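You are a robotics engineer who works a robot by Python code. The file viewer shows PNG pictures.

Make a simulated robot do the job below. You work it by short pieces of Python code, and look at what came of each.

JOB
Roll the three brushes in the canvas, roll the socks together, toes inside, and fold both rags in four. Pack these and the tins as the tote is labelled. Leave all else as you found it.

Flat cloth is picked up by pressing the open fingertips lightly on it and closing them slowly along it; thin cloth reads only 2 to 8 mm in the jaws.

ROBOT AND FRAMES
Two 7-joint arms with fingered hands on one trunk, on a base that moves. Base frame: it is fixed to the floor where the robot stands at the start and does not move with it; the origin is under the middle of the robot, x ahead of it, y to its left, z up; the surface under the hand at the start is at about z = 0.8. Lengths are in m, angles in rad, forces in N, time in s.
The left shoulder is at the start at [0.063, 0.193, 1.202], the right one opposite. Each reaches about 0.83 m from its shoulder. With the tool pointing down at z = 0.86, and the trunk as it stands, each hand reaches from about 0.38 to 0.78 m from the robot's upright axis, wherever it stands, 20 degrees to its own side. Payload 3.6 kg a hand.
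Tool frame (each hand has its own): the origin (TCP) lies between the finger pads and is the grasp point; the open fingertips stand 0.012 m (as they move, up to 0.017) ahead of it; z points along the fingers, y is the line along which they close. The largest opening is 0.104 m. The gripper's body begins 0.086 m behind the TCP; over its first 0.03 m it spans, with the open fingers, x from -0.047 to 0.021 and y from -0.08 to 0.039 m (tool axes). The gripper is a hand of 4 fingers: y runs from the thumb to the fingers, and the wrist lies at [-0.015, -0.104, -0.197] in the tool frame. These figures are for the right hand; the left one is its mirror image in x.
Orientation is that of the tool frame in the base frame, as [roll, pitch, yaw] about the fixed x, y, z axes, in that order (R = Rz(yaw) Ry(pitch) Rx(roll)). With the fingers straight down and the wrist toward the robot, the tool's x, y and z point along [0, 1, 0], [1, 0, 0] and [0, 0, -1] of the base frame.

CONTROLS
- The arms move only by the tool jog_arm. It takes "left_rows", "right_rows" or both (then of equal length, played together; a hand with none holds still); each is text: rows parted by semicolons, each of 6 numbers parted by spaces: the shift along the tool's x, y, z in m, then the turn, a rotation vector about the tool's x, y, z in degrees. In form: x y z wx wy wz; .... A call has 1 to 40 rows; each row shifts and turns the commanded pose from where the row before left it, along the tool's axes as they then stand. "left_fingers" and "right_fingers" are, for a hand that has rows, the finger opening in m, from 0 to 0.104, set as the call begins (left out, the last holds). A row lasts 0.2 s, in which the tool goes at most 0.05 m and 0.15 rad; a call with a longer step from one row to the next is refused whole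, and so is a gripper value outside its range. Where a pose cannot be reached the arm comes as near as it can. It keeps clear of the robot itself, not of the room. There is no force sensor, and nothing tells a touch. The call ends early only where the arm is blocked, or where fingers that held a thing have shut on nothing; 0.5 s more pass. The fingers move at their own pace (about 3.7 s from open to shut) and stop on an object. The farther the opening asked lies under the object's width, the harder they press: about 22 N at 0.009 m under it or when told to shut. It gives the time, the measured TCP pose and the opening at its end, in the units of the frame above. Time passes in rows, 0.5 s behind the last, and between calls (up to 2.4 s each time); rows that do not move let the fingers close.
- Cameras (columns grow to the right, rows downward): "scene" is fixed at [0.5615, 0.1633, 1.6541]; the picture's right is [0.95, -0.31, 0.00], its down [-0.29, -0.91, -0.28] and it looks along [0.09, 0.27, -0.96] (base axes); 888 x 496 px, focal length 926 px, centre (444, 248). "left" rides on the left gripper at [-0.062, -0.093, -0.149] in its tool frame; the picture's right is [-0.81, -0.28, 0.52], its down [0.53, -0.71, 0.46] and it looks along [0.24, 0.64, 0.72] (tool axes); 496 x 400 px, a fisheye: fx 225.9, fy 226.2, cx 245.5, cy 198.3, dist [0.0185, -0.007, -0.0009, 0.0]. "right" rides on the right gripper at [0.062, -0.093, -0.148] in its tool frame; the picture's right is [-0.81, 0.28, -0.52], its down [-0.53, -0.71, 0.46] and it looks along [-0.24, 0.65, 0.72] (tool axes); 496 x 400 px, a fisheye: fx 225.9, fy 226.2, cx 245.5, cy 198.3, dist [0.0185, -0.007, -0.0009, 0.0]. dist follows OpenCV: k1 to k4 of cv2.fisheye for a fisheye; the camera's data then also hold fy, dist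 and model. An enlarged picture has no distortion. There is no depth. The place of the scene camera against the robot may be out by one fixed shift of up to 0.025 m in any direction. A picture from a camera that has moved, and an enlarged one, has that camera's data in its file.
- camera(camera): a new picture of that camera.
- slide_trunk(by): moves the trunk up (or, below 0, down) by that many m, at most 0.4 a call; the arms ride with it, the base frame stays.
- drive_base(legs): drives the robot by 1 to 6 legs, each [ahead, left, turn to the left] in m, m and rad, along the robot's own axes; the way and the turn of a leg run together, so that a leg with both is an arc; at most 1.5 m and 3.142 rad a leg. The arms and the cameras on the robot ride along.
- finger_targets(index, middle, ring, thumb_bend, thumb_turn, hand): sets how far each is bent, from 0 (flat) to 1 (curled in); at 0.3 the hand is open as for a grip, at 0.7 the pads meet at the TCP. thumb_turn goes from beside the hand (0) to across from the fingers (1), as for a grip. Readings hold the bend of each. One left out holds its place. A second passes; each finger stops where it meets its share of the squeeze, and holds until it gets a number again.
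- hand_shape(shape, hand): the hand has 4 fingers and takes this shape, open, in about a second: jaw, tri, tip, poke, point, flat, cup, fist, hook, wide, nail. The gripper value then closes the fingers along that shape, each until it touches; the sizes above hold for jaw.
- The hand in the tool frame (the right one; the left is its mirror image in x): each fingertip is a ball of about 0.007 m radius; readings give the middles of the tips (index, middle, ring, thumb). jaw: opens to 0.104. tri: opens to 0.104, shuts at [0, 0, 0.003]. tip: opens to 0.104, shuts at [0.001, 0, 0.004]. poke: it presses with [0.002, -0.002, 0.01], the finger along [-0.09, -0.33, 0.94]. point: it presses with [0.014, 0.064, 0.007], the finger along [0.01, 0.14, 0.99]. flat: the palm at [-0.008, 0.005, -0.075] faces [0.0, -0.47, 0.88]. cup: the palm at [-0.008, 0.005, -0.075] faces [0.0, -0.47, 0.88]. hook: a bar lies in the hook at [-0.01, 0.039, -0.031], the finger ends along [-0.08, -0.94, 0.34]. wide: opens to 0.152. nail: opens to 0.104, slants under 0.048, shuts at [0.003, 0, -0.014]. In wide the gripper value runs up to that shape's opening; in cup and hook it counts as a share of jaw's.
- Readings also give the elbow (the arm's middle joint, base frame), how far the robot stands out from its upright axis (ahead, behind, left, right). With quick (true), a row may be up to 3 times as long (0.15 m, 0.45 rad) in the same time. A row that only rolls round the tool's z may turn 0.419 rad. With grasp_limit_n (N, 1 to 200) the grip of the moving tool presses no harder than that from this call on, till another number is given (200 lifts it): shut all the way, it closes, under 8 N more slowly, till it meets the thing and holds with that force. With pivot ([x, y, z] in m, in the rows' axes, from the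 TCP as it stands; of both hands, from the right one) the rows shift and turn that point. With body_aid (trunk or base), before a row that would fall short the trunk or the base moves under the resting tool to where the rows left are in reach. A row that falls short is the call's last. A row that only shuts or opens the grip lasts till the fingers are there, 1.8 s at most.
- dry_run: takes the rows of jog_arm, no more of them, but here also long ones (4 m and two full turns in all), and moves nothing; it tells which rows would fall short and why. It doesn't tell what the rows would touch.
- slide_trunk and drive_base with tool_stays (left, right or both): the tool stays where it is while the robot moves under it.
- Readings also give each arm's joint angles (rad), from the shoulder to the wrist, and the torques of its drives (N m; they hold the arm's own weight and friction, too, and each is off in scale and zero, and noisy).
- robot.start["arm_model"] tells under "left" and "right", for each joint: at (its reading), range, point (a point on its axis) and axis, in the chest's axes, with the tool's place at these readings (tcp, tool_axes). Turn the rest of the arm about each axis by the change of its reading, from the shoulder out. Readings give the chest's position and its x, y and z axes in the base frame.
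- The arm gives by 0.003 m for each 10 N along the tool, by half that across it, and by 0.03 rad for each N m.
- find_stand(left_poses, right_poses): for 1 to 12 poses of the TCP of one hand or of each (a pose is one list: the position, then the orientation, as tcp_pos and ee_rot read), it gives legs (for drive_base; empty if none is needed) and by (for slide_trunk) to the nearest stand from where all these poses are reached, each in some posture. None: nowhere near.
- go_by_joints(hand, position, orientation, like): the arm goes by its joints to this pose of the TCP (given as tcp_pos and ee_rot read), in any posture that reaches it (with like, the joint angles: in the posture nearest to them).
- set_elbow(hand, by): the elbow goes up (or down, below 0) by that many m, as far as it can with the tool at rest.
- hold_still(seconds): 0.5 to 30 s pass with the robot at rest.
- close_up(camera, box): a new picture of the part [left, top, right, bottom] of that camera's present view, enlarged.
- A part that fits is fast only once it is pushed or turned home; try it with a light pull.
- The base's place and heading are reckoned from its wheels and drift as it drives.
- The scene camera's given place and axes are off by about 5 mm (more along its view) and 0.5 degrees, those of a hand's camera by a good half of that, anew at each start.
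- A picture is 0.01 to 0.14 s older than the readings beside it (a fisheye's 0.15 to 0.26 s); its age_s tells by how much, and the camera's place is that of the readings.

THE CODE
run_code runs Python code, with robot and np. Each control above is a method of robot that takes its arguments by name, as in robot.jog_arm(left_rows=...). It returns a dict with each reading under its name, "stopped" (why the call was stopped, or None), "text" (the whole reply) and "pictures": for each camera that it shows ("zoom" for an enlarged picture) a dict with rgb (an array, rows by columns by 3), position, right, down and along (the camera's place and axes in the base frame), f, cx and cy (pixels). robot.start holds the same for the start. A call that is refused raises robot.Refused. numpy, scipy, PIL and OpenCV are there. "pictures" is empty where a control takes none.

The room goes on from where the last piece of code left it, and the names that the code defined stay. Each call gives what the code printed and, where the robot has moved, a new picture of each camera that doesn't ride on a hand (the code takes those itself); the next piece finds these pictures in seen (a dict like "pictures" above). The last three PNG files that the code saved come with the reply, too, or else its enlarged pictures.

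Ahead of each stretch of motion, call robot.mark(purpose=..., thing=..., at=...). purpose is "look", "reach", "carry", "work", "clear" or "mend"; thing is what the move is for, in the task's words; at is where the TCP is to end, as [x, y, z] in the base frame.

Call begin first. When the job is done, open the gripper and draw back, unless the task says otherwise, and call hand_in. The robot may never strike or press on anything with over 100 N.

Request:
begin()

```text
The code runs in /workdir/runs/start0.
clock: 0.0
left_tcp_pos: [0.4246, 0.3949, 1.0185]
left_ee_rot: [3.14, 0.0, 1.569]
left_opening: 0.1037
left_shape: jaw
left_bend: [0.3, 0.3, 0.3, 0.3, 0.97]
left_fingertips: [[-0.0066, 0.0581, 0.004], [0.0104, 0.0592, 0.0041], [0.0282, 0.0601, 0.0007], [-0.0006, -0.0592, 0.0018]]
left_joint angles: [0.501, 0.949, 0.449, 2.15, 1.026, -1.667, 0.236]
left_joint torques: [6.52, 10.66, 4.76, 2.84, -0.05, 0.54, 0.17]
left_elbow: [0.099, 0.454, 1.033]
right_tcp_pos: [0.4847, 0.0178, 0.9694]
right_ee_rot: [3.141, 0.0, 1.569]
right_opening: 0.1037
right_shape: jaw
right_bend: [0.3, 0.3, 0.3, 0.3, 0.97]
right_fingertips: [[0.0061, 0.0589, 0.0031], [-0.011, 0.0588, 0.0041], [-0.0282, 0.0595, 0.0002], [0.0002, -0.0599, 0.0013]]
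right_joint angles: [1.724, 0.38, -1.389, 1.997, 0.703, -1.71, 1.468]
right_joint torques: [15.91, -0.51, 6.69, 0.93, -0.52, 0.64, 0.18]
right_elbow: [0.352, -0.282, 1.123]
trunk travel left (down, up): [-0.434, 0.103]
robot x, y, heading: [-0.0002, 0.001, 0.001]
stands out: [0.56, 0.26, 0.53, 0.34]
chest position: [0.0444, 0.0, 1.2108]
chest axes: [[0.9054, 0.0, -0.4246], [0.0, 1.0, 0.0], [0.4246, 0.0, 0.9054]]
at 0 s; pictures: scene
```

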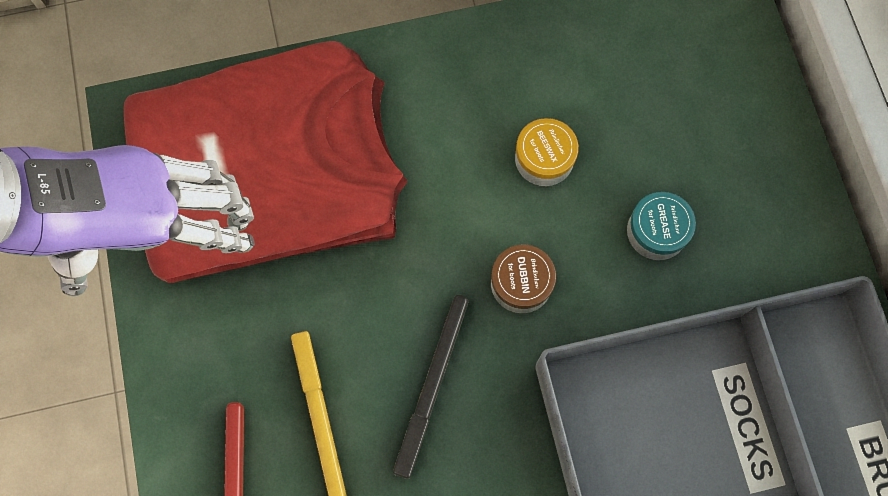

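```python
from PIL import Image
import json
print(robot.start.keys())
for k,v in robot.start.items():
    if k not in ('pictures','text'):
        print(k, v)
def save(p,name):
    Image.fromarray(p['rgb']).save(name)
for c in ['left','right']:
    r=robot.camera(camera=c)
    p=r['pictures'][c]
    print({k:v for k,v in p.items() if k!='rgb'})
    Image.fromarray(p['rgb']).resize((992,800),Image.LANCZOS).save(c+'.png')
print({k:v for k,v in robot.start['pictures']['scene'].items() if k!='rgb'})
```

```text
dict_keys(['stopped', 'text', 'clock', 'left_tcp_pos', 'left_ee_rot', 'left_opening', 'left_shape', 'left_bend', 'left_fingertips', 'left_joint angles', 'left_joint torques', 'left_elbow', 'right_tcp_pos', 'right_ee_rot', 'right_opening', 'right_shape', 'right_bend', 'right_fingertips', 'right_joint angles', 'right_joint torques', 'right_elbow', 'trunk travel left (down, up)', 'robot x, y, heading', 'stands out', 'chest position', 'chest axes', 'pictures', 'arm_model'])
stopped None
clock 0.0
left_tcp_pos [0.4246, 0.3949, 1.0185]
left_ee_rot [3.14, 0.0, 1.569]
left_opening 0.1037
left_shape jaw
left_bend [0.3, 0.3, 0.3, 0.3, 0.97]
left_fingertips [[-0.0066, 0.0581, 0.004], [0.0104, 0.0592, 0.0041], [0.0282, 0.0601, 0.0007], [-0.0006, -0.0592, 0.0018]]
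left_joint angles [0.501, 0.949, 0.449, 2.15, 1.026, -1.667, 0.236]
left_joint torques [6.52, 10.66, 4.76, 2.84, -0.05, 0.54, 0.17]
left_elbow [0.099, 0.454, 1.033]
right_tcp_pos [0.4847, 0.0178, 0.9694]
right_ee_rot [3.141, 0.0, 1.569]
right_opening 0.1037
right_shape jaw
right_bend [0.3, 0.3, 0.3, 0.3, 0.97]
right_fingertips [[0.0061, 0.0589, 0.0031], [-0.011, 0.0588, 0.0041], [-0.0282, 0.0595, 0.0002], [0.0002, -0.0599, 0.0013]]
right_joint angles [1.724, 0.38, -1.389, 1.997, 0.703, -1.71, 1.468]
right_joint torques [15.91, -0.51, 6.69, 0.93, -0.52, 0.64, 0.18]
right_elbow [0.352, -0.282, 1.123]
trunk travel left (down, up) [-0.434, 0.103]
robot x, y, heading [-0.0002, 0.001, 0.001]
stands out [0.56, 0.26, 0.53, 0.34]
chest position [0.0444, 0.0, 1.2108]
chest axes [[0.9054, 0.0, -0.4246], [0.0, 1.0, 0.0], [0.4246, 0.0, 0.9054]]
arm_model {'left': {'at': [0.50143, 0.94998, 0.44907, 2.15025, 1.02625, -1.66679, 0.23562], 'range': [[-1.15192, 2.96706], [-0.40143, 2.56563], [-2.56563, 2.56563], [0.03491, 2.51327], [-2.86234, 2.86234], [-2.00713, 2.00713], [-3.00197, 3.00197]], 'point': [[0.02, 0.1246, 0.0], [0.02, 0.1926, 0.0], [0.0462, 0.2687, -0.0477], [0.1253, 0.4538, -0.1375], [0.1758, 0.4561, -0.0551], [0.2474, 0.4102, 0.1213], [0.2961, 0.4101, 0.0957]], 'axis': [[0.0, -1.0, 0.0], [0.8769, 0.0, 0.4807], [-0.2796, -0.8134, 0.5101], [0.7329, -0.524, -0.4339], [-0.3659, 0.2341, -0.9007], [-0.1111, -0.9719, -0.2075], [-0.8847, 0.0015, 0.4662]], 'slides': [False, False, False, False, False, False, False], 'tcp': [0.4259, 0.3949, -0.0127], 'tool_axes': [[0.0023, 1.0, 0.001], [0.9048, -0.0025, 0.4259], [0.4259, -0.0001, -0.9048]]}, 'right': {'at': [1.72439, 0.38118, -1.38858, 1.99666, 0.70407, -1.71025, 1.46852], 'range': [[-1.15192, 2.96706], [-0.40143, 2.56563], [-2.56563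, 2.56563], [0.03491, 2.51327], [-2.86234, 2.86234], [-2.00713, 2.00713], [-3.00197, 3.00197]], 'point': [[0.02, -0.1246, 0.0], [0.02, -0.1926, 0.0], [0.1059, -0.2274, 0.0133], [0.3159, -0.282, 0.0512], [0.3374, -0.1902, 0.0721], [0.3227, 0.0028, 0.1025], [0.3714, 0.0027, 0.0769]], 'axis': [[0.0, -1.0, 0.0], [0.1531, 0.0, -0.9882], [0.9173, -0.372, 0.1421], [-0.2172, -0.1682, 0.9615], [-0.075, 0.985, 0.1554], [0.4644, -0.1034, 0.8796], [0.8843, -0.0002, -0.4669]], 'slides': [False, False, False, False, False, False, False], 'tcp': [0.5011, 0.0178, -0.0316], 'tool_axes': [[0.0007, 1.0, 0.001], [0.9051, -0.0011, 0.4252], [0.4252, 0.0006, -0.9051]]}}
{'position': array([0.3316, 0.3327, 1.167 ]), 'right': array([-0.2764, -0.81  , -0.5172]), 'down': array([-0.7119,  0.534 , -0.456 ]), 'along': array([ 0.6456,  0.2421, -0.7243]), 'f': 225.9, 'cx': 245.5, 'cy': 198.3, 'fy': 226.2, 'dist': array([ 0.0185, -0.007 , -0.0009,  0.    ]), 'model': 'fisheye', 'age_s': 0.248}
{'position': array([0.3921, 0.08  , 1.1185]), 'right': array([ 0.2746, -0.8107,  0.517 ]), 'down': array([-0.7139, -0.5321, -0.4553]), 'along': array([ 0.6442, -0.2441, -0.7249]), 'f': 225.9, 'cx': 245.5, 'cy': 198.3, 'fy': 226.2, 'dist': array([ 0.0185, -0.007 , -0.0009,  0.    ]), 'model': 'fisheye', 'age_s': 0.183}
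{'position': array([0.5615, 0.1633, 1.6541]), 'right': array([ 0.9522, -0.3055,  0.    ]), 'down': array([-0.2929, -0.913 , -0.2839]), 'along': array([ 0.0867,  0.2703, -0.9589]), 'f': 925.5, 'cx': 444.0, 'cy': 248.0, 'age_s': 0.071}
at 0 s; pictures: left.png, right.png
```

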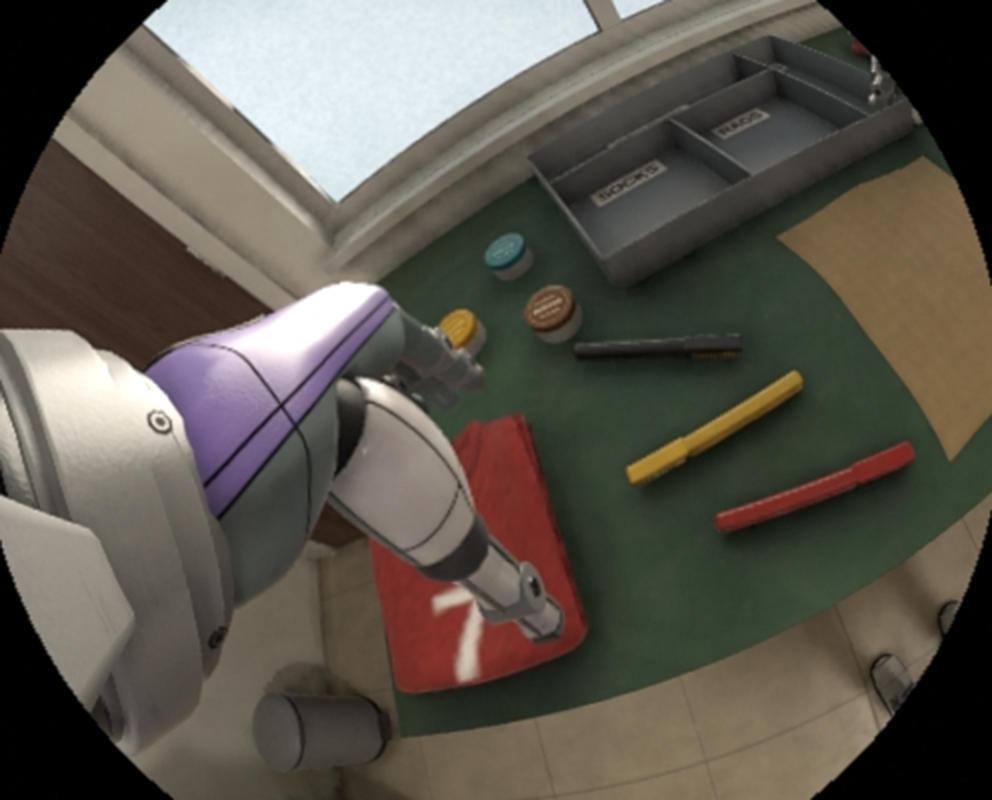

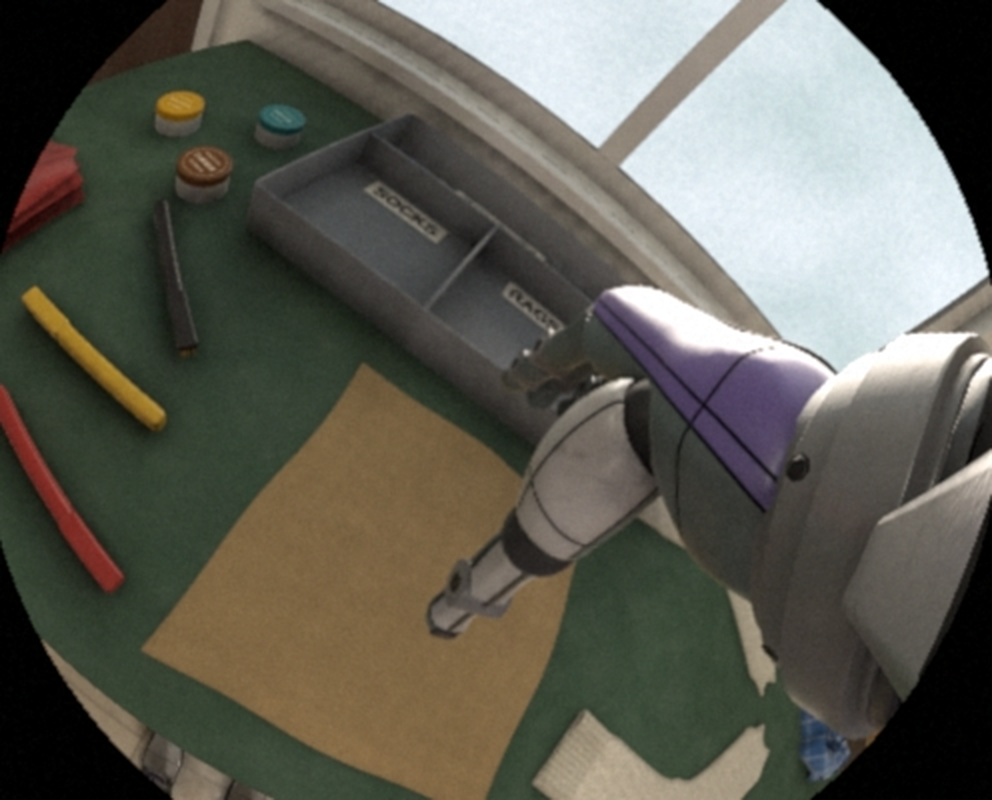

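```python
import cv2
from scipy.spatial.transform import Rotation as Rot
def proj(p,X):
    X=np.asarray(X,float); d=X-p['position']
    x=d@p['right']; y=d@p['down']; z=d@p['along']
    if p.get('model')=='fisheye':
        r=np.hypot(x,y); th=np.arctan2(r,z); k=p['dist']
        thd=th*(1+k[0]*th**2+k[1]*th**4+k[2]*th**6+k[3]*th**8)
        s=thd/np.maximum(r,1e-9)
        u=p['cx']+p['f']*x*s; v=p['cy']+p['fy']*y*s
        bad=th>1.35
    else:
        zz=np.maximum(z,1e-6)
        u=p['cx']+p['f']*x/zz; v=p['cy']+p.get('fy',p['f'])*y/zz
        bad=z<=0
    u=np.where(bad,-1000,u); v=np.where(bad,-1000,v)
    return np.stack([u,v],-1)
def ray(p,u,v):
    x=(u-p['cx'])/p['f']; y=(v-p['cy'])/p.get('fy',p['f'])
    if p.get('model')=='fisheye':
        thd=np.hypot(x,y); th=thd; k=p['dist']
        for _ in range(20):
            th=thd/(1+k[0]*th**2+k[1]*th**4+k[2]*th**6+k[3]*th**8)
        s=np.sin(th)/max(thd,1e-9)
        d=x*s*p['right']+y*s*p['down']+np.cos(th)*p['along']
    else:
        d=x*p['right']+y*p['down']+p['along']
    return d/np.linalg.norm(d)
def onz(p,u,v,z=0.8):
    d=ray(p,u,v); t=(z-p['position'][2])/d[2]; return p['position']+t*d
def tri(obs):
    A=np.zeros((3,3));b=np.zeros(3)
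    for p,u,v in obs:
        d=ray(p,u,v); M=np.eye(3)-np.outer(d,d); A+=M; b+=M@p['position']
    X=np.linalg.solve(A,b)
    res=[np.linalg.norm((np.eye(3)-np.outer(ray(p,u,v),ray(p,u,v)))@(X-p['position'])) for p,u,v in obs]
    return X,np.round(res,4)
def ortho(p,xr,yr,z=0.8,res=0.001,grid=0.05):
    # picture: up = +x, left = +y
    xs=np.arange(xr[1],xr[0],-res); ys=np.arange(yr[1],yr[0],-res)
    X,Y=np.meshgrid(xs,ys,indexing='ij')
    P=np.stack([X,Y,np.full_like(X,z)],-1)
    uv=proj(p,P).astype(np.float32)
    im=cv2.remap(p['rgb'],uv[...,0],uv[...,1],cv2.INTER_CUBIC)
    if grid: im=addgrid(im,xr,yr,res,grid)
    return im
def addgrid(im,xr,yr,res,grid):
    im=im.copy(); ov=im.copy()
    for x in np.arange(np.ceil(xr[0]/grid)*grid,xr[1],grid):
        r=int(round((xr[1]-x)/res)); cv2.line(ov,(0,r),(im.shape[1],r),(255,255,255),1)
    for y in np.arange(np.ceil(yr[0]/grid)*grid,yr[1],grid):
        c=int(round((yr[1]-y)/res)); cv2.line(ov,(c,0),(c,im.shape[0]),(255,255,255),1)
    im=cv2.addWeighted(ov,0.25,im,0.75,0)
    for x in np.arange(np.ceil(xr[0]/grid)*grid,xr[1],grid):
        r=int(round((xr[1]-x)/res)); cv2.putText(im,'%.2f'%x,(2,r-2),cv2.FONT_HERSHEY_SIMPLEX,0.4,(255,255,0),1,cv2.LINE_AA)
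    for y in np.arange(np.ceil(yr[0]/grid)*grid,yr[1],grid):
        c=int(round((yr[1]-y)/res)); cv2.putText(im,'%.2f'%y,(c-15,12),cv2.FONT_HERSHEY_SIMPLEX,0.4,(0,255,255),1,cv2.LINE_AA)
    return im
def cam(c):
    return robot.camera(camera=c)['pictures'][c]
def zoom(c,box):
    return robot.close_up(camera=c,box=[int(b) for b in box])['pictures']['zoom']
def sv(im,name): Image.fromarray(im).save(name)
L0=cam('left');R0=cam('right');S0=cam('scene')
sv(ortho(L0,(0.25,1.1),(-0.7,0.7)),'oL.png')
sv(ortho(R0,(0.25,1.1),(-0.7,0.7)),'oR.png')
sv(ortho(S0,(0.25,1.1),(-0.7,0.7)),'oS.png')
z=zoom('right',[250,250,450,400])
print({k:(v if k!='rgb' else v.shape) for k,v in z.items()})
```

```text
{'position': array([0.3921, 0.08  , 1.1185]), 'right': array([ 0.2746, -0.8107,  0.517 ]), 'down': array([-0.7139, -0.5321, -0.4553]), 'along': array([ 0.6442, -0.2441, -0.7249]), 'f': 233.6, 'cx': -5.0, 'cy': -5.0, 'age_s': 0.183, 'rgb': (496, 496, 3)}
at 0 s; pictures: oL.png, oR.png, oS.png
```

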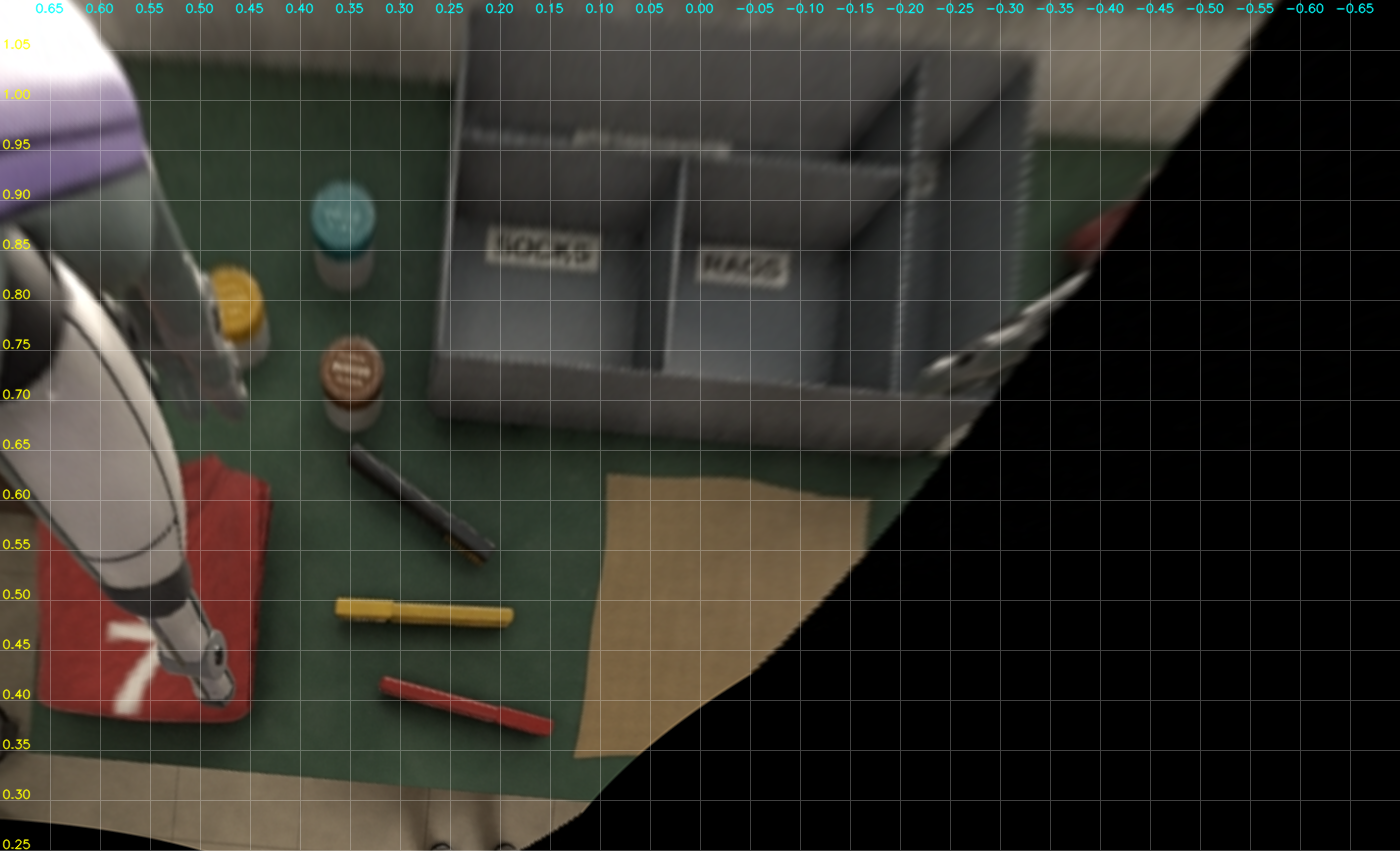

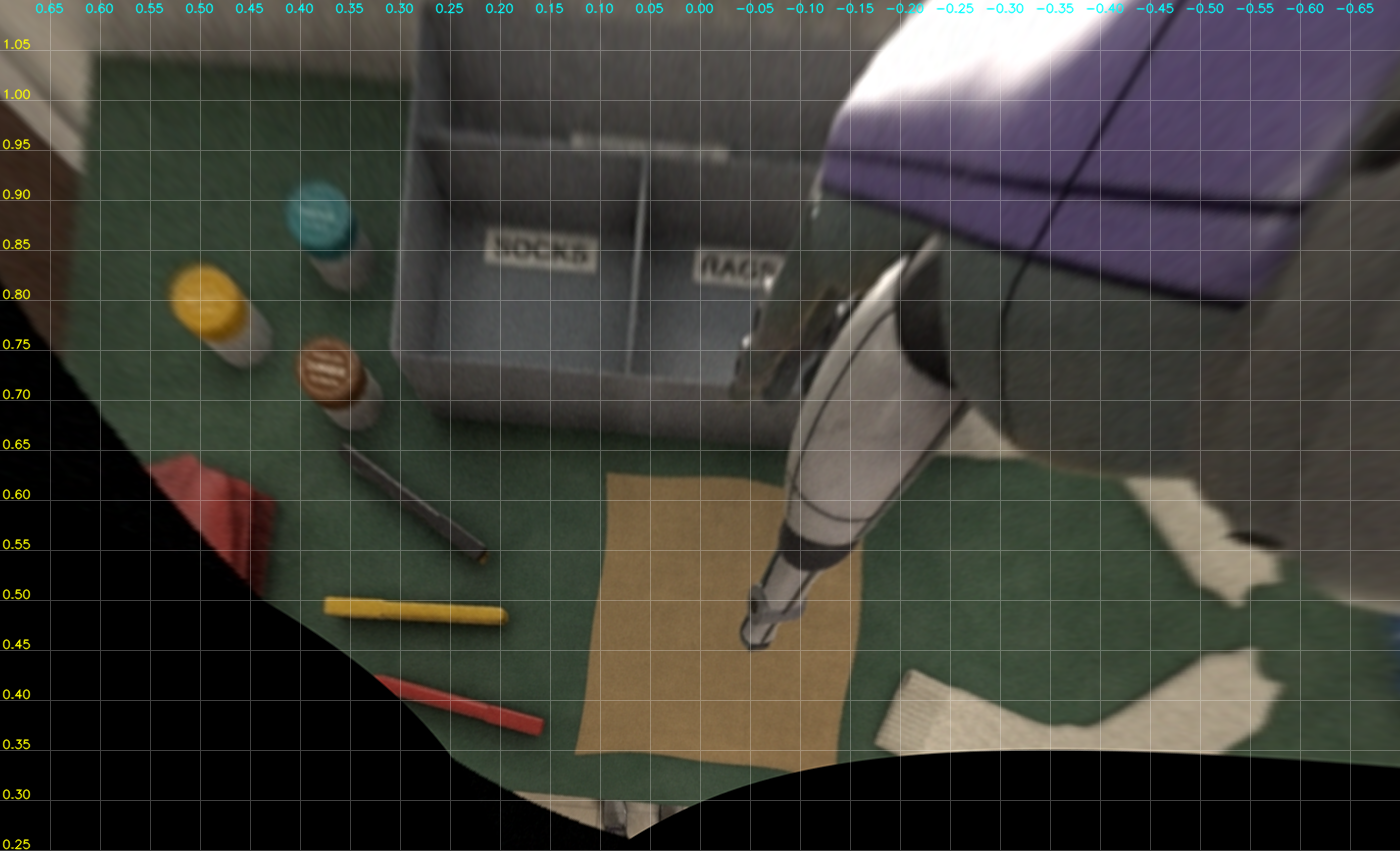

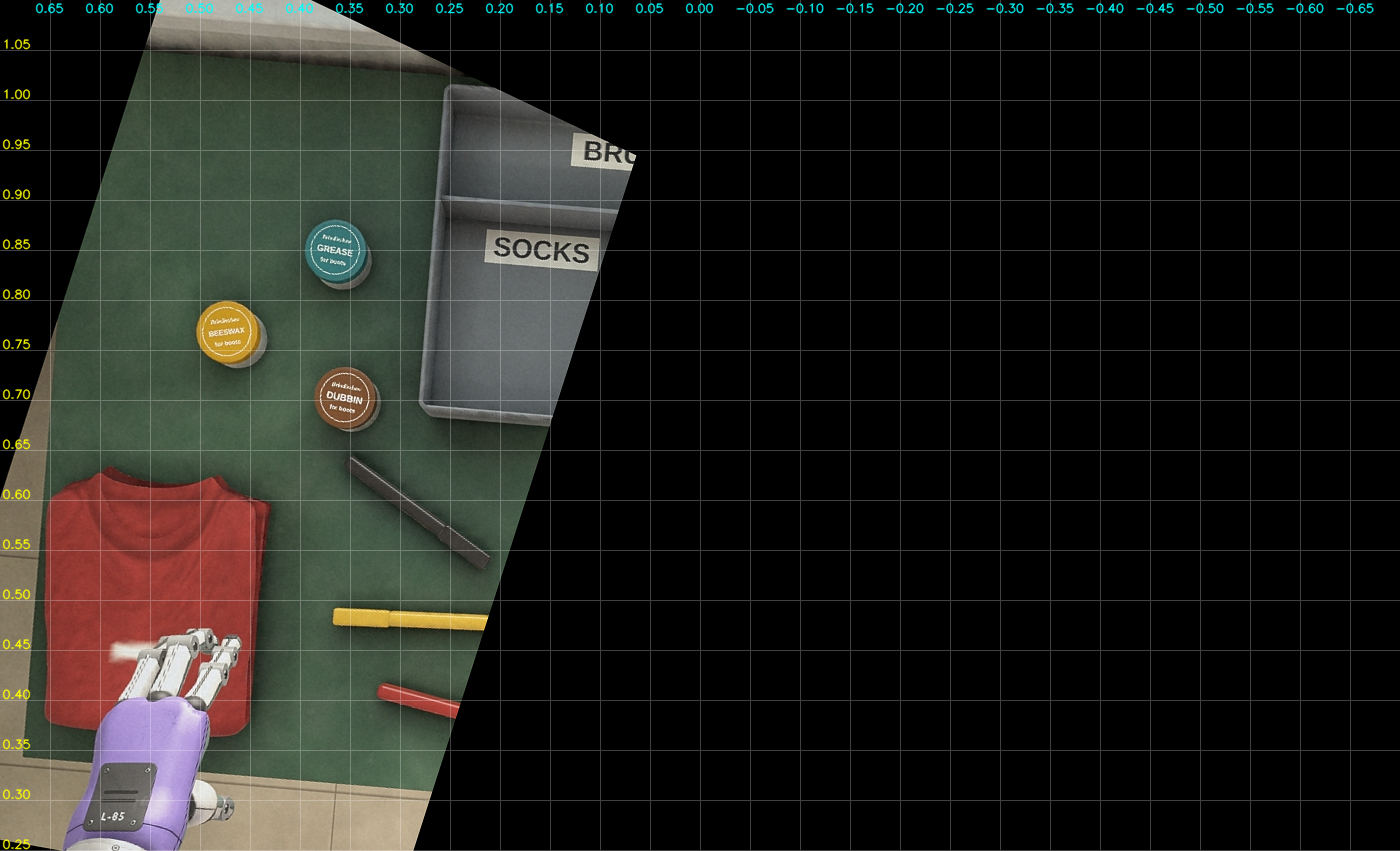

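```python
z1=zoom('left',[270,150,470,290]); z2=zoom('left',[330,10,470,120]); z3=zoom('right',[0,90,120,310])
for z in (z1,z2,z3): print({k:(v if k!='rgb' else v.shape) for k,v in z.items() if k in('rgb','f','cx','cy')})
for i,z in enumerate((z1,z2,z3)):
    Image.fromarray(z['rgb']).resize((z['rgb'].shape[1]*2,z['rgb'].shape[0]*2),Image.LANCZOS).save(f'z{i}.png')
```

```text
{'f': 319.8, 'cx': -35.0, 'cy': 192.6, 'rgb': (496, 496, 3)}
{'f': 280.7, 'cx': -106.2, 'cy': 601.8, 'rgb': (496, 496, 3)}
{'f': 115.6, 'cx': 247.8, 'cy': 247.8, 'rgb': (496, 496, 3)}
at 0 s; pictures: z0.png, z1.png, z2.png
```

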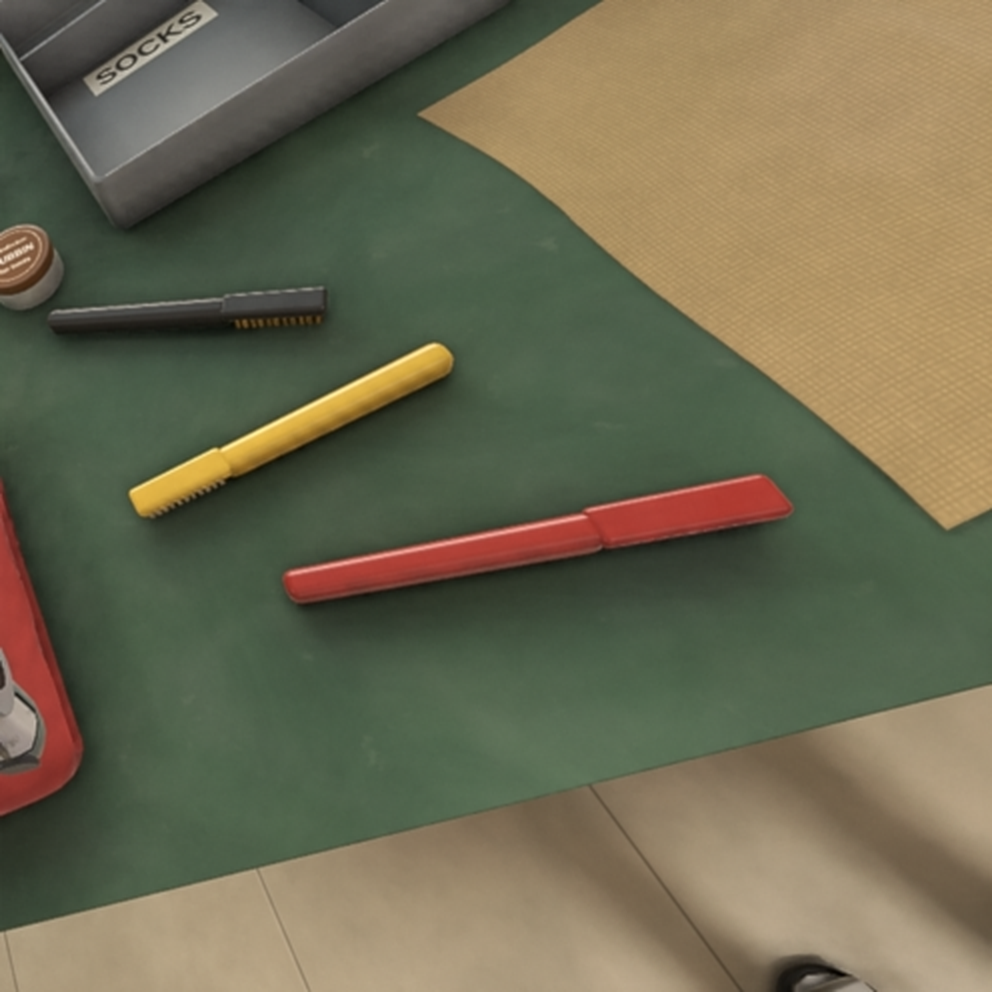

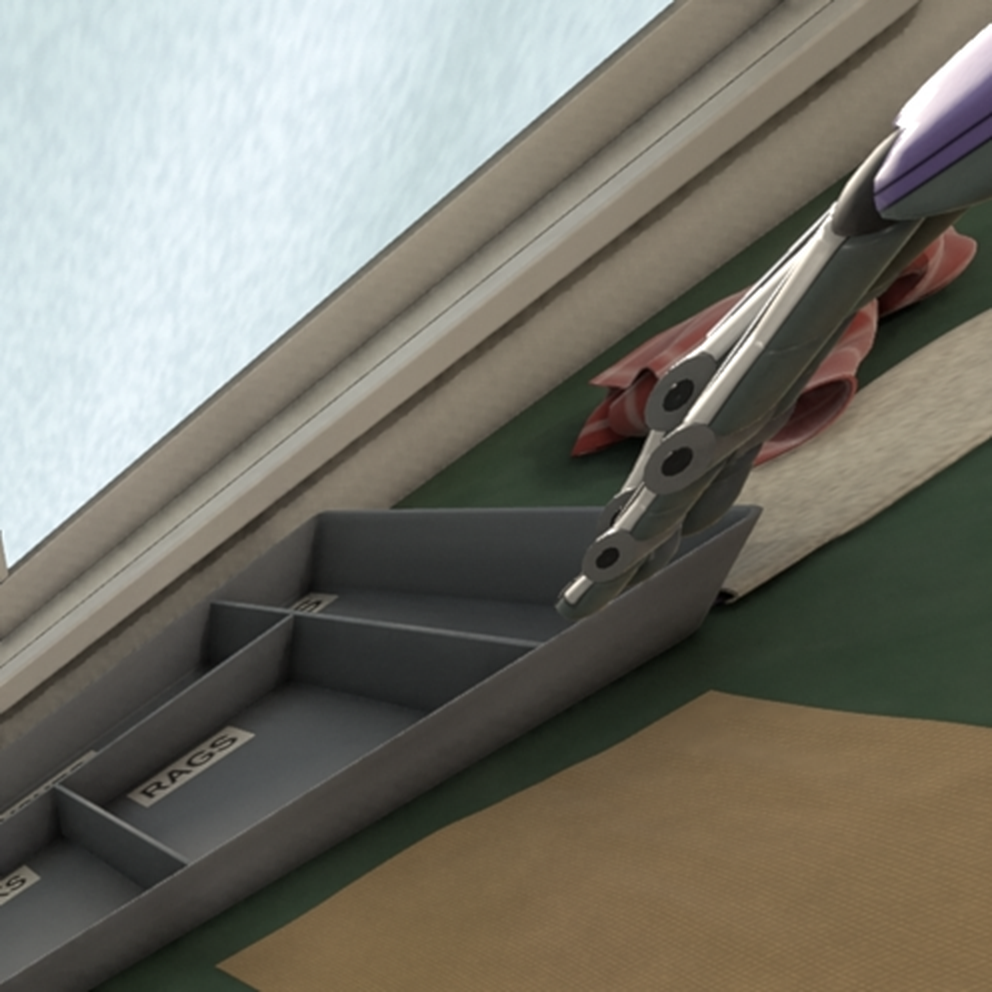

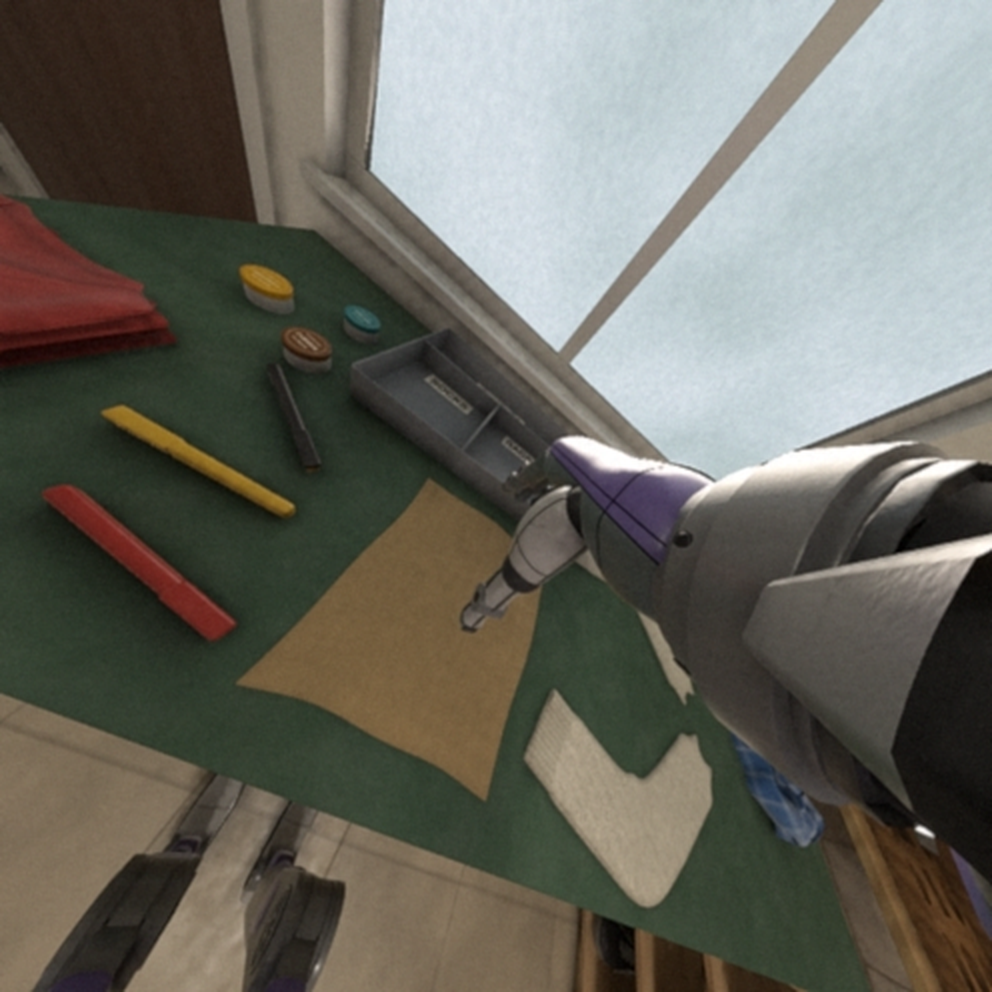

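```python
def mosaic(c,xr,yr,z=0.8,res=0.001,grid=0.05,tile=0.15,base=None,ret=False):
    p=base or cam(c)
    xs=np.arange(xr[1],xr[0],-res); ys=np.arange(yr[1],yr[0],-res)
    X,Y=np.meshgrid(xs,ys,indexing='ij'); P=np.stack([X,Y,np.full_like(X,z)],-1)
    out=ortho(p,xr,yr,z,res,0); best=np.zeros(X.shape)
    H,W=p['rgb'].shape[:2]; zs=[]
    for x0 in np.arange(xr[0],xr[1]-1e-6,tile):
        for y0 in np.arange(yr[0],yr[1]-1e-6,tile):
            cs=np.array([[x0+a,y0+b,z] for a in (0,tile/2,tile) for b in (0,tile/2,tile)])
            uv=proj(p,cs); ok=uv[:,0]>-900
            if ok.sum()<2: continue
            uv=uv[ok]; l,t=uv.min(0)-2; r,b=uv.max(0)+2
            l=max(l,0);t=max(t,0);r=min(r,W);b=min(b,H)
            if r-l<8 or b-t<8: continue
            try: q=zoom(c,[l,t,r,b])
            except Exception as e: continue
            zs.append(q)
            w=proj(q,P).astype(np.float32); h,ww=q['rgb'].shape[:2]
            m=(w[...,0]>1)&(w[...,0]<ww-2)&(w[...,1]>1)&(w[...,1]<h-2)&(best<q['f'])
            im=cv2.remap(q['rgb'],w[...,0],w[...,1],cv2.INTER_CUBIC)
            out[m]=im[m]; best[m]=q['f']
    if grid: out=addgrid(out,xr,yr,res,grid)
    return (out,zs) if ret else out
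import time
t=time.time()
m=mosaic('right',(0.15,1.05),(-1.0,0.3),tile=0.2); sv(m,'mR.png')
m=mosaic('left',(0.25,1.05),(-0.8,0.5),tile=0.2); sv(m,'mL.png')
print(time.time()-t, robot.camera(camera='scene').get('clock'))
```

```text
24.63476300239563 None
at 0 s; pictures: mR.png, mL.png
```

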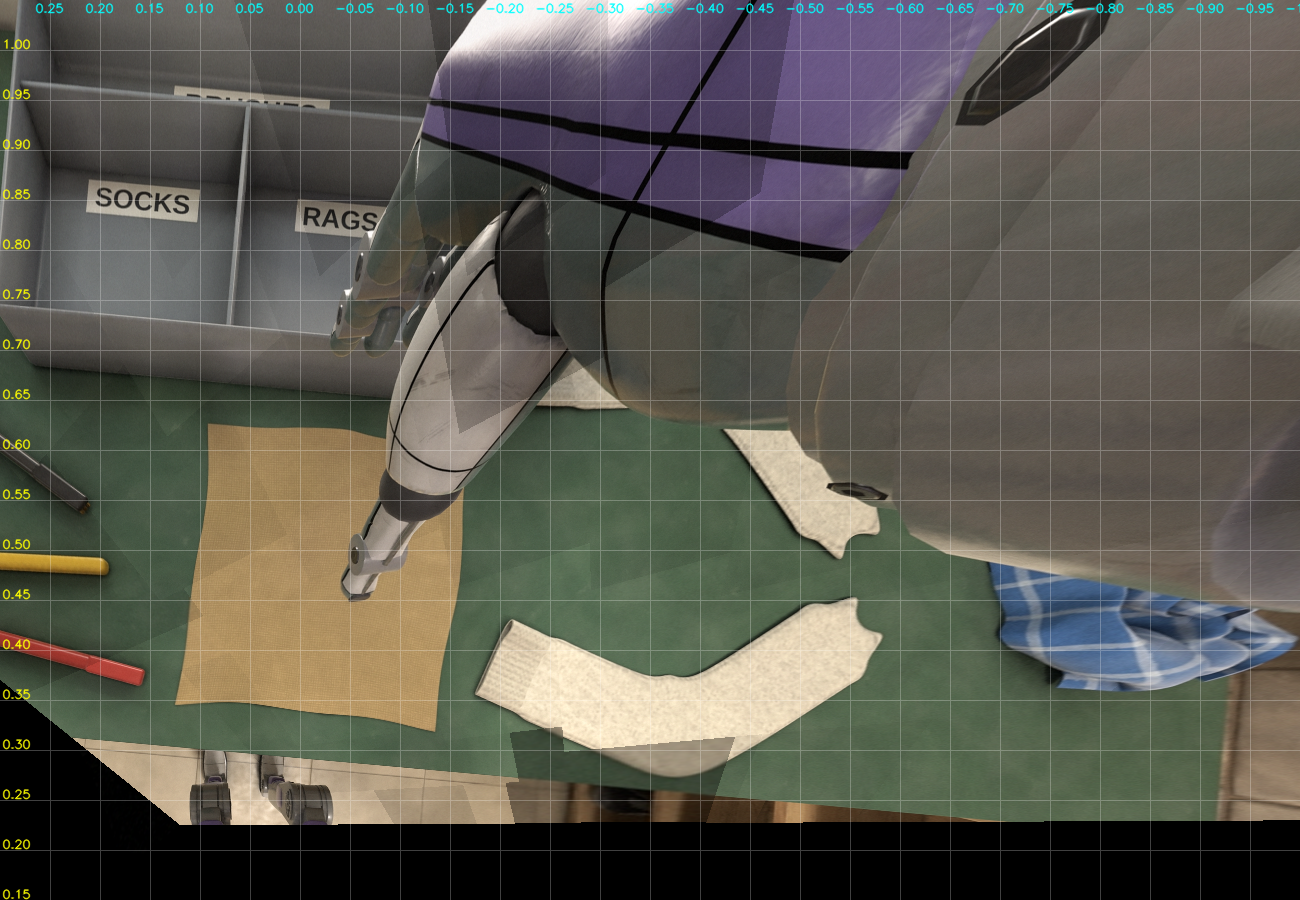

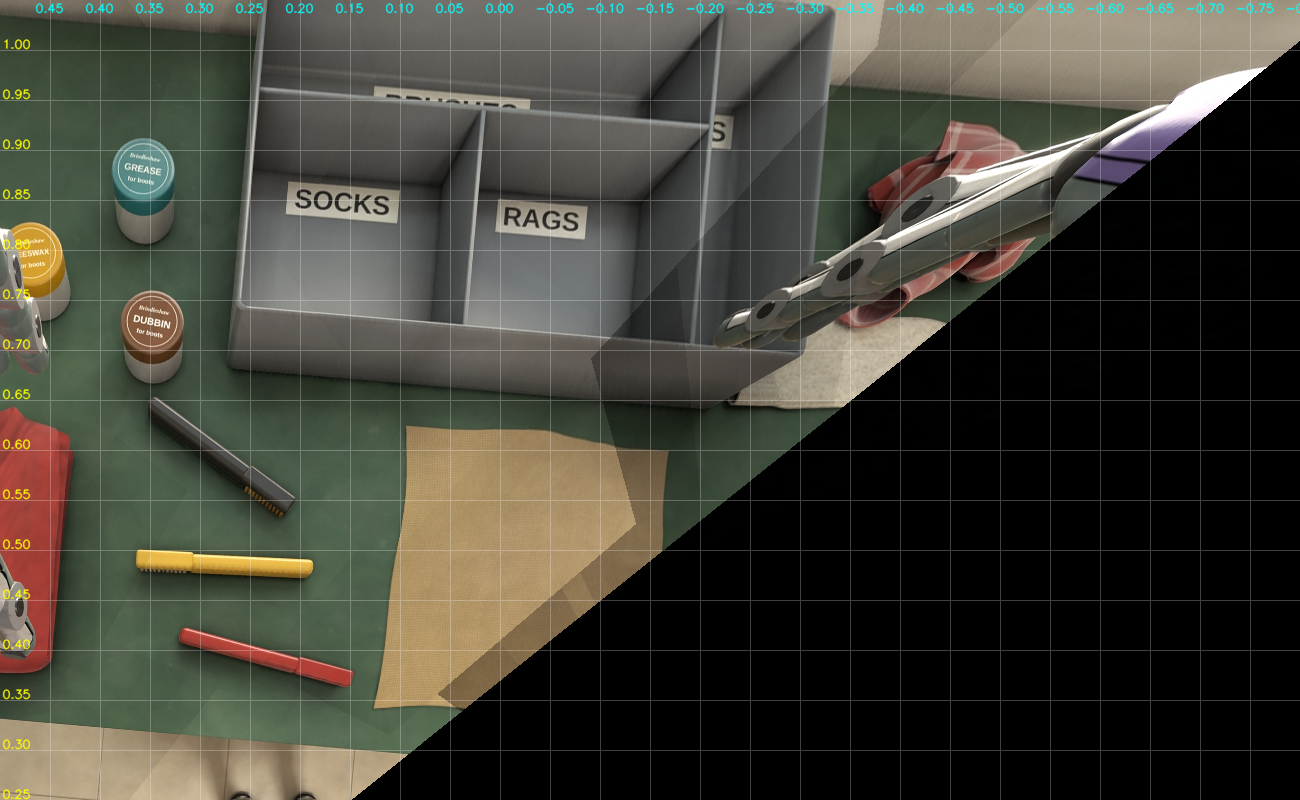

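```python
import datetime
def look_at(c,X,half,base=None):
    p=base or cam(c); X=np.array(X,float)
    uv=proj(p,X); d=np.linalg.norm(X-p['position']); h=p['f']*half/d
    H,W=p['rgb'].shape[:2]
    box=[max(0,uv[0]-h),max(0,uv[1]-h),min(W,uv[0]+h),min(H,uv[1]+h)]
    return zoom(c,box)
def big(z,s=2): return cv2.resize(z['rgb'],None,fx=s,fy=s,interpolation=cv2.INTER_CUBIC)
zb=look_at('left',[0.59,0.28,0.81],0.10); zb2=look_at('right',[0.55,0.27,0.81],0.10)
zs=zoom('scene',[200,280,500,496])
sv(big(zb),'z0.png'); sv(big(zb2),'z1.png'); sv(zs['rgb'],'z2.png'); print(zs['rgb'].shape)
```

```text
(496, 888, 3)
at 0 s; pictures: z0.png, z1.png, z2.png
```

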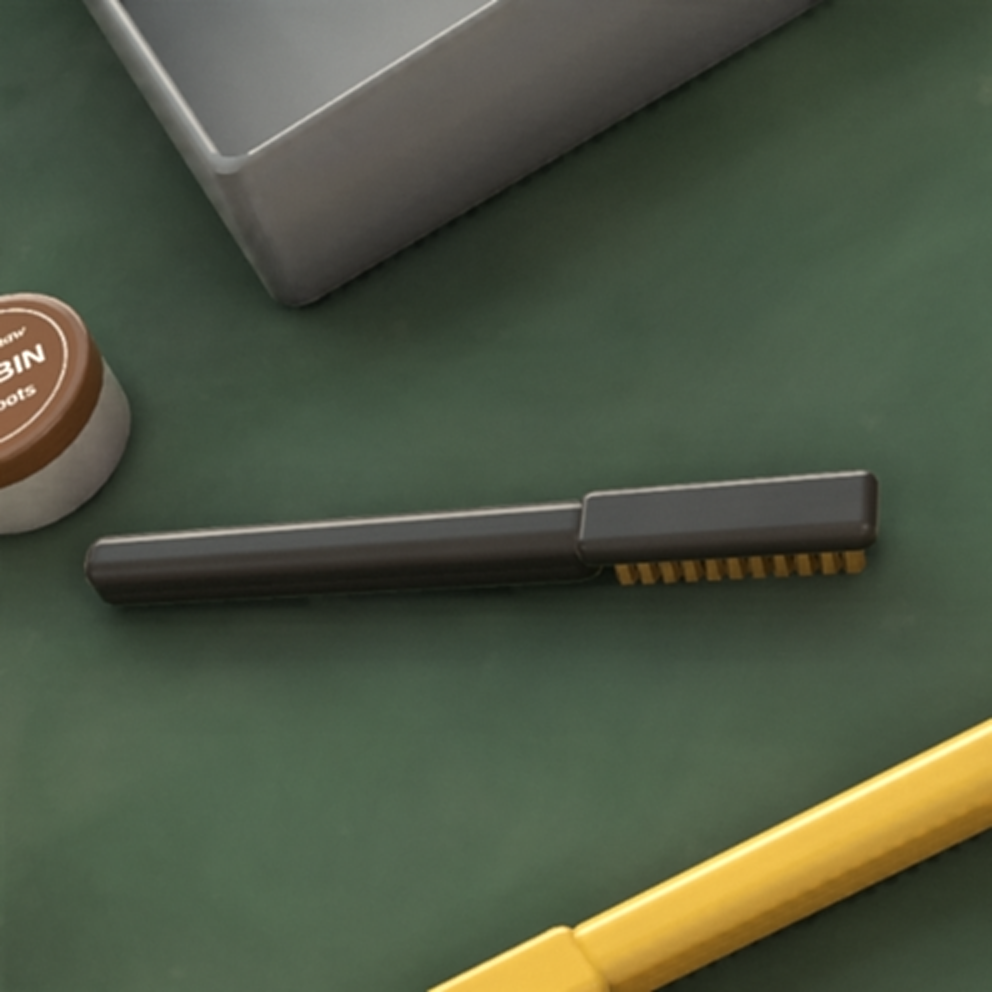

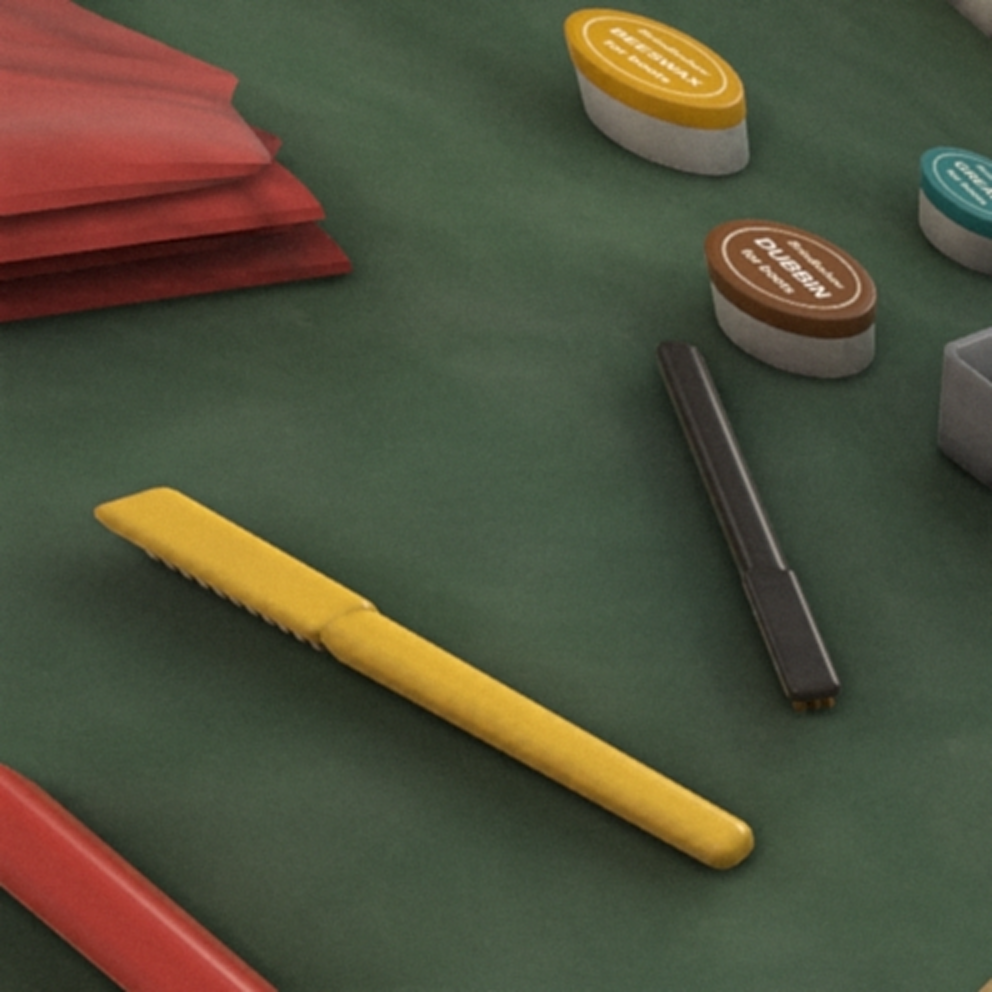

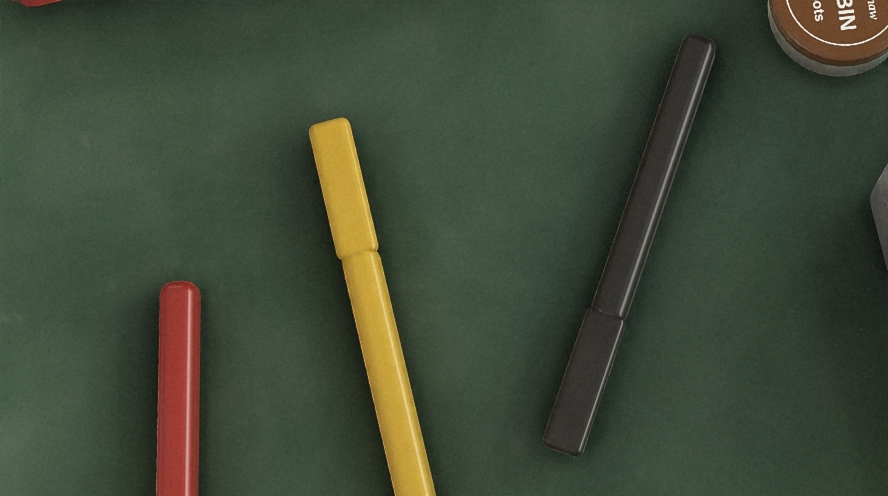

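```python
print(tri([(zb,872/2,503/2),(zb2,812/2,692/2)]))
print(tri([(zb,97/2,548/2),(zb2,678/2,346/2)]))
print(tri([(zb,585/2,525/2),(zb2,768/2,570/2)]))
print('tote corner top',tri([(zb,232/2,165/2),(zb2,950/2,348/2)]), onz(zb,298/2,305/2,0.8))
m=mosaic('left',(0.33,0.70),(0.10,0.42),z=0.812,res=0.0004,tile=0.13); sv(m,'mL.png')
m=mosaic('right',(0.33,0.70),(0.10,0.42),z=0.812,res=0.0004,tile=0.13); sv(m,'mR.png')
AM=robot.start['arm_model']
def RPY(r): return Rot.from_euler('xyz',r).as_matrix()
def fk_chest(h,q):
    m=AM[h]; R=np.eye(3); t=np.zeros(3); pts=[];axs=[]
    for i in range(7):
        a=np.array(m['axis'][i]); a=a/np.linalg.norm(a); p=np.array(m['point'][i])
        pts.append(R@p+t); axs.append(R@a)
        Ri=Rot.from_rotvec(a*(q[i]-m['at'][i])).as_matrix()
        t=t+R@(p-Ri@p); R=R@Ri
    return R@np.array(m['tcp'])+t, R@np.array(m['tool_axes']).T, np.array(pts), np.array(axs)
st=robot.start
def chest(s): return np.array(s['chest position']), np.array(s['chest axes']).T
def fk(h,q,s):
    c,C=chest(s); p,R,pts,axs=fk_chest(h,q)
    return c+C@p, C@R, c+pts@C.T, axs@C.T
for h in ('left','right'):
    p,R,pts,axs=fk(h,st[h+'_joint angles'],st); print(p,R.round(3),pts.round(3),axs.round(2),sep='\n')
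```

```text
(array([0.53924156, 0.21308948, 0.81156457]), array([0.0009, 0.0009]))
(array([0.64085316, 0.34621782, 0.81255788]), array([0.0008, 0.0008]))
(array([0.571995  , 0.2558684 , 0.81161483]), array([0.0021, 0.0021]))
tote corner top (array([0.68859641, 0.26882286, 0.85123502]), array([0.0018, 0.0018])) [0.6832823  0.26959006 0.8       ]
[0.4245357  0.39478883 1.01803995]
[[ 0.002  1.     0.001]
 [ 1.    -0.002 -0.001]
 [-0.001  0.001 -1.   ]]
[[0.063 0.125 1.202]
 [0.063 0.193 1.202]
 [0.066 0.269 1.148]
 [0.099 0.454 1.033]
 [0.18  0.456 1.086]
 [0.32  0.41  1.215]
 [0.353 0.41  1.171]]
[[ 0.   -1.    0.  ]
 [ 1.    0.    0.06]
 [-0.04 -0.81  0.58]
 [ 0.48 -0.52 -0.7 ]
 [-0.71  0.23 -0.66]
 [-0.19 -0.97 -0.14]
 [-0.6   0.    0.8 ]]
[0.48440745 0.01838632 0.96932335]
[[-0.001  1.     0.001]
 [ 1.     0.001  0.001]
 [ 0.001  0.001 -1.   ]]
[[ 0.063 -0.125  1.202]
 [ 0.063 -0.193  1.202]
 [ 0.146 -0.227  1.178]
 [ 0.352 -0.282  1.123]
 [ 0.38  -0.19   1.133]
 [ 0.38   0.003  1.166]
 [ 0.413  0.003  1.123]]
[[ 0.   -1.    0.  ]
 [-0.28  0.   -0.96]
 [ 0.89 -0.37 -0.26]
 [ 0.21 -0.17  0.96]
 [-0.    0.98  0.17]
 [ 0.79 -0.1   0.6 ]
 [ 0.6   0.   -0.8 ]]
at 0 s; pictures: mL.png, mR.png
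```

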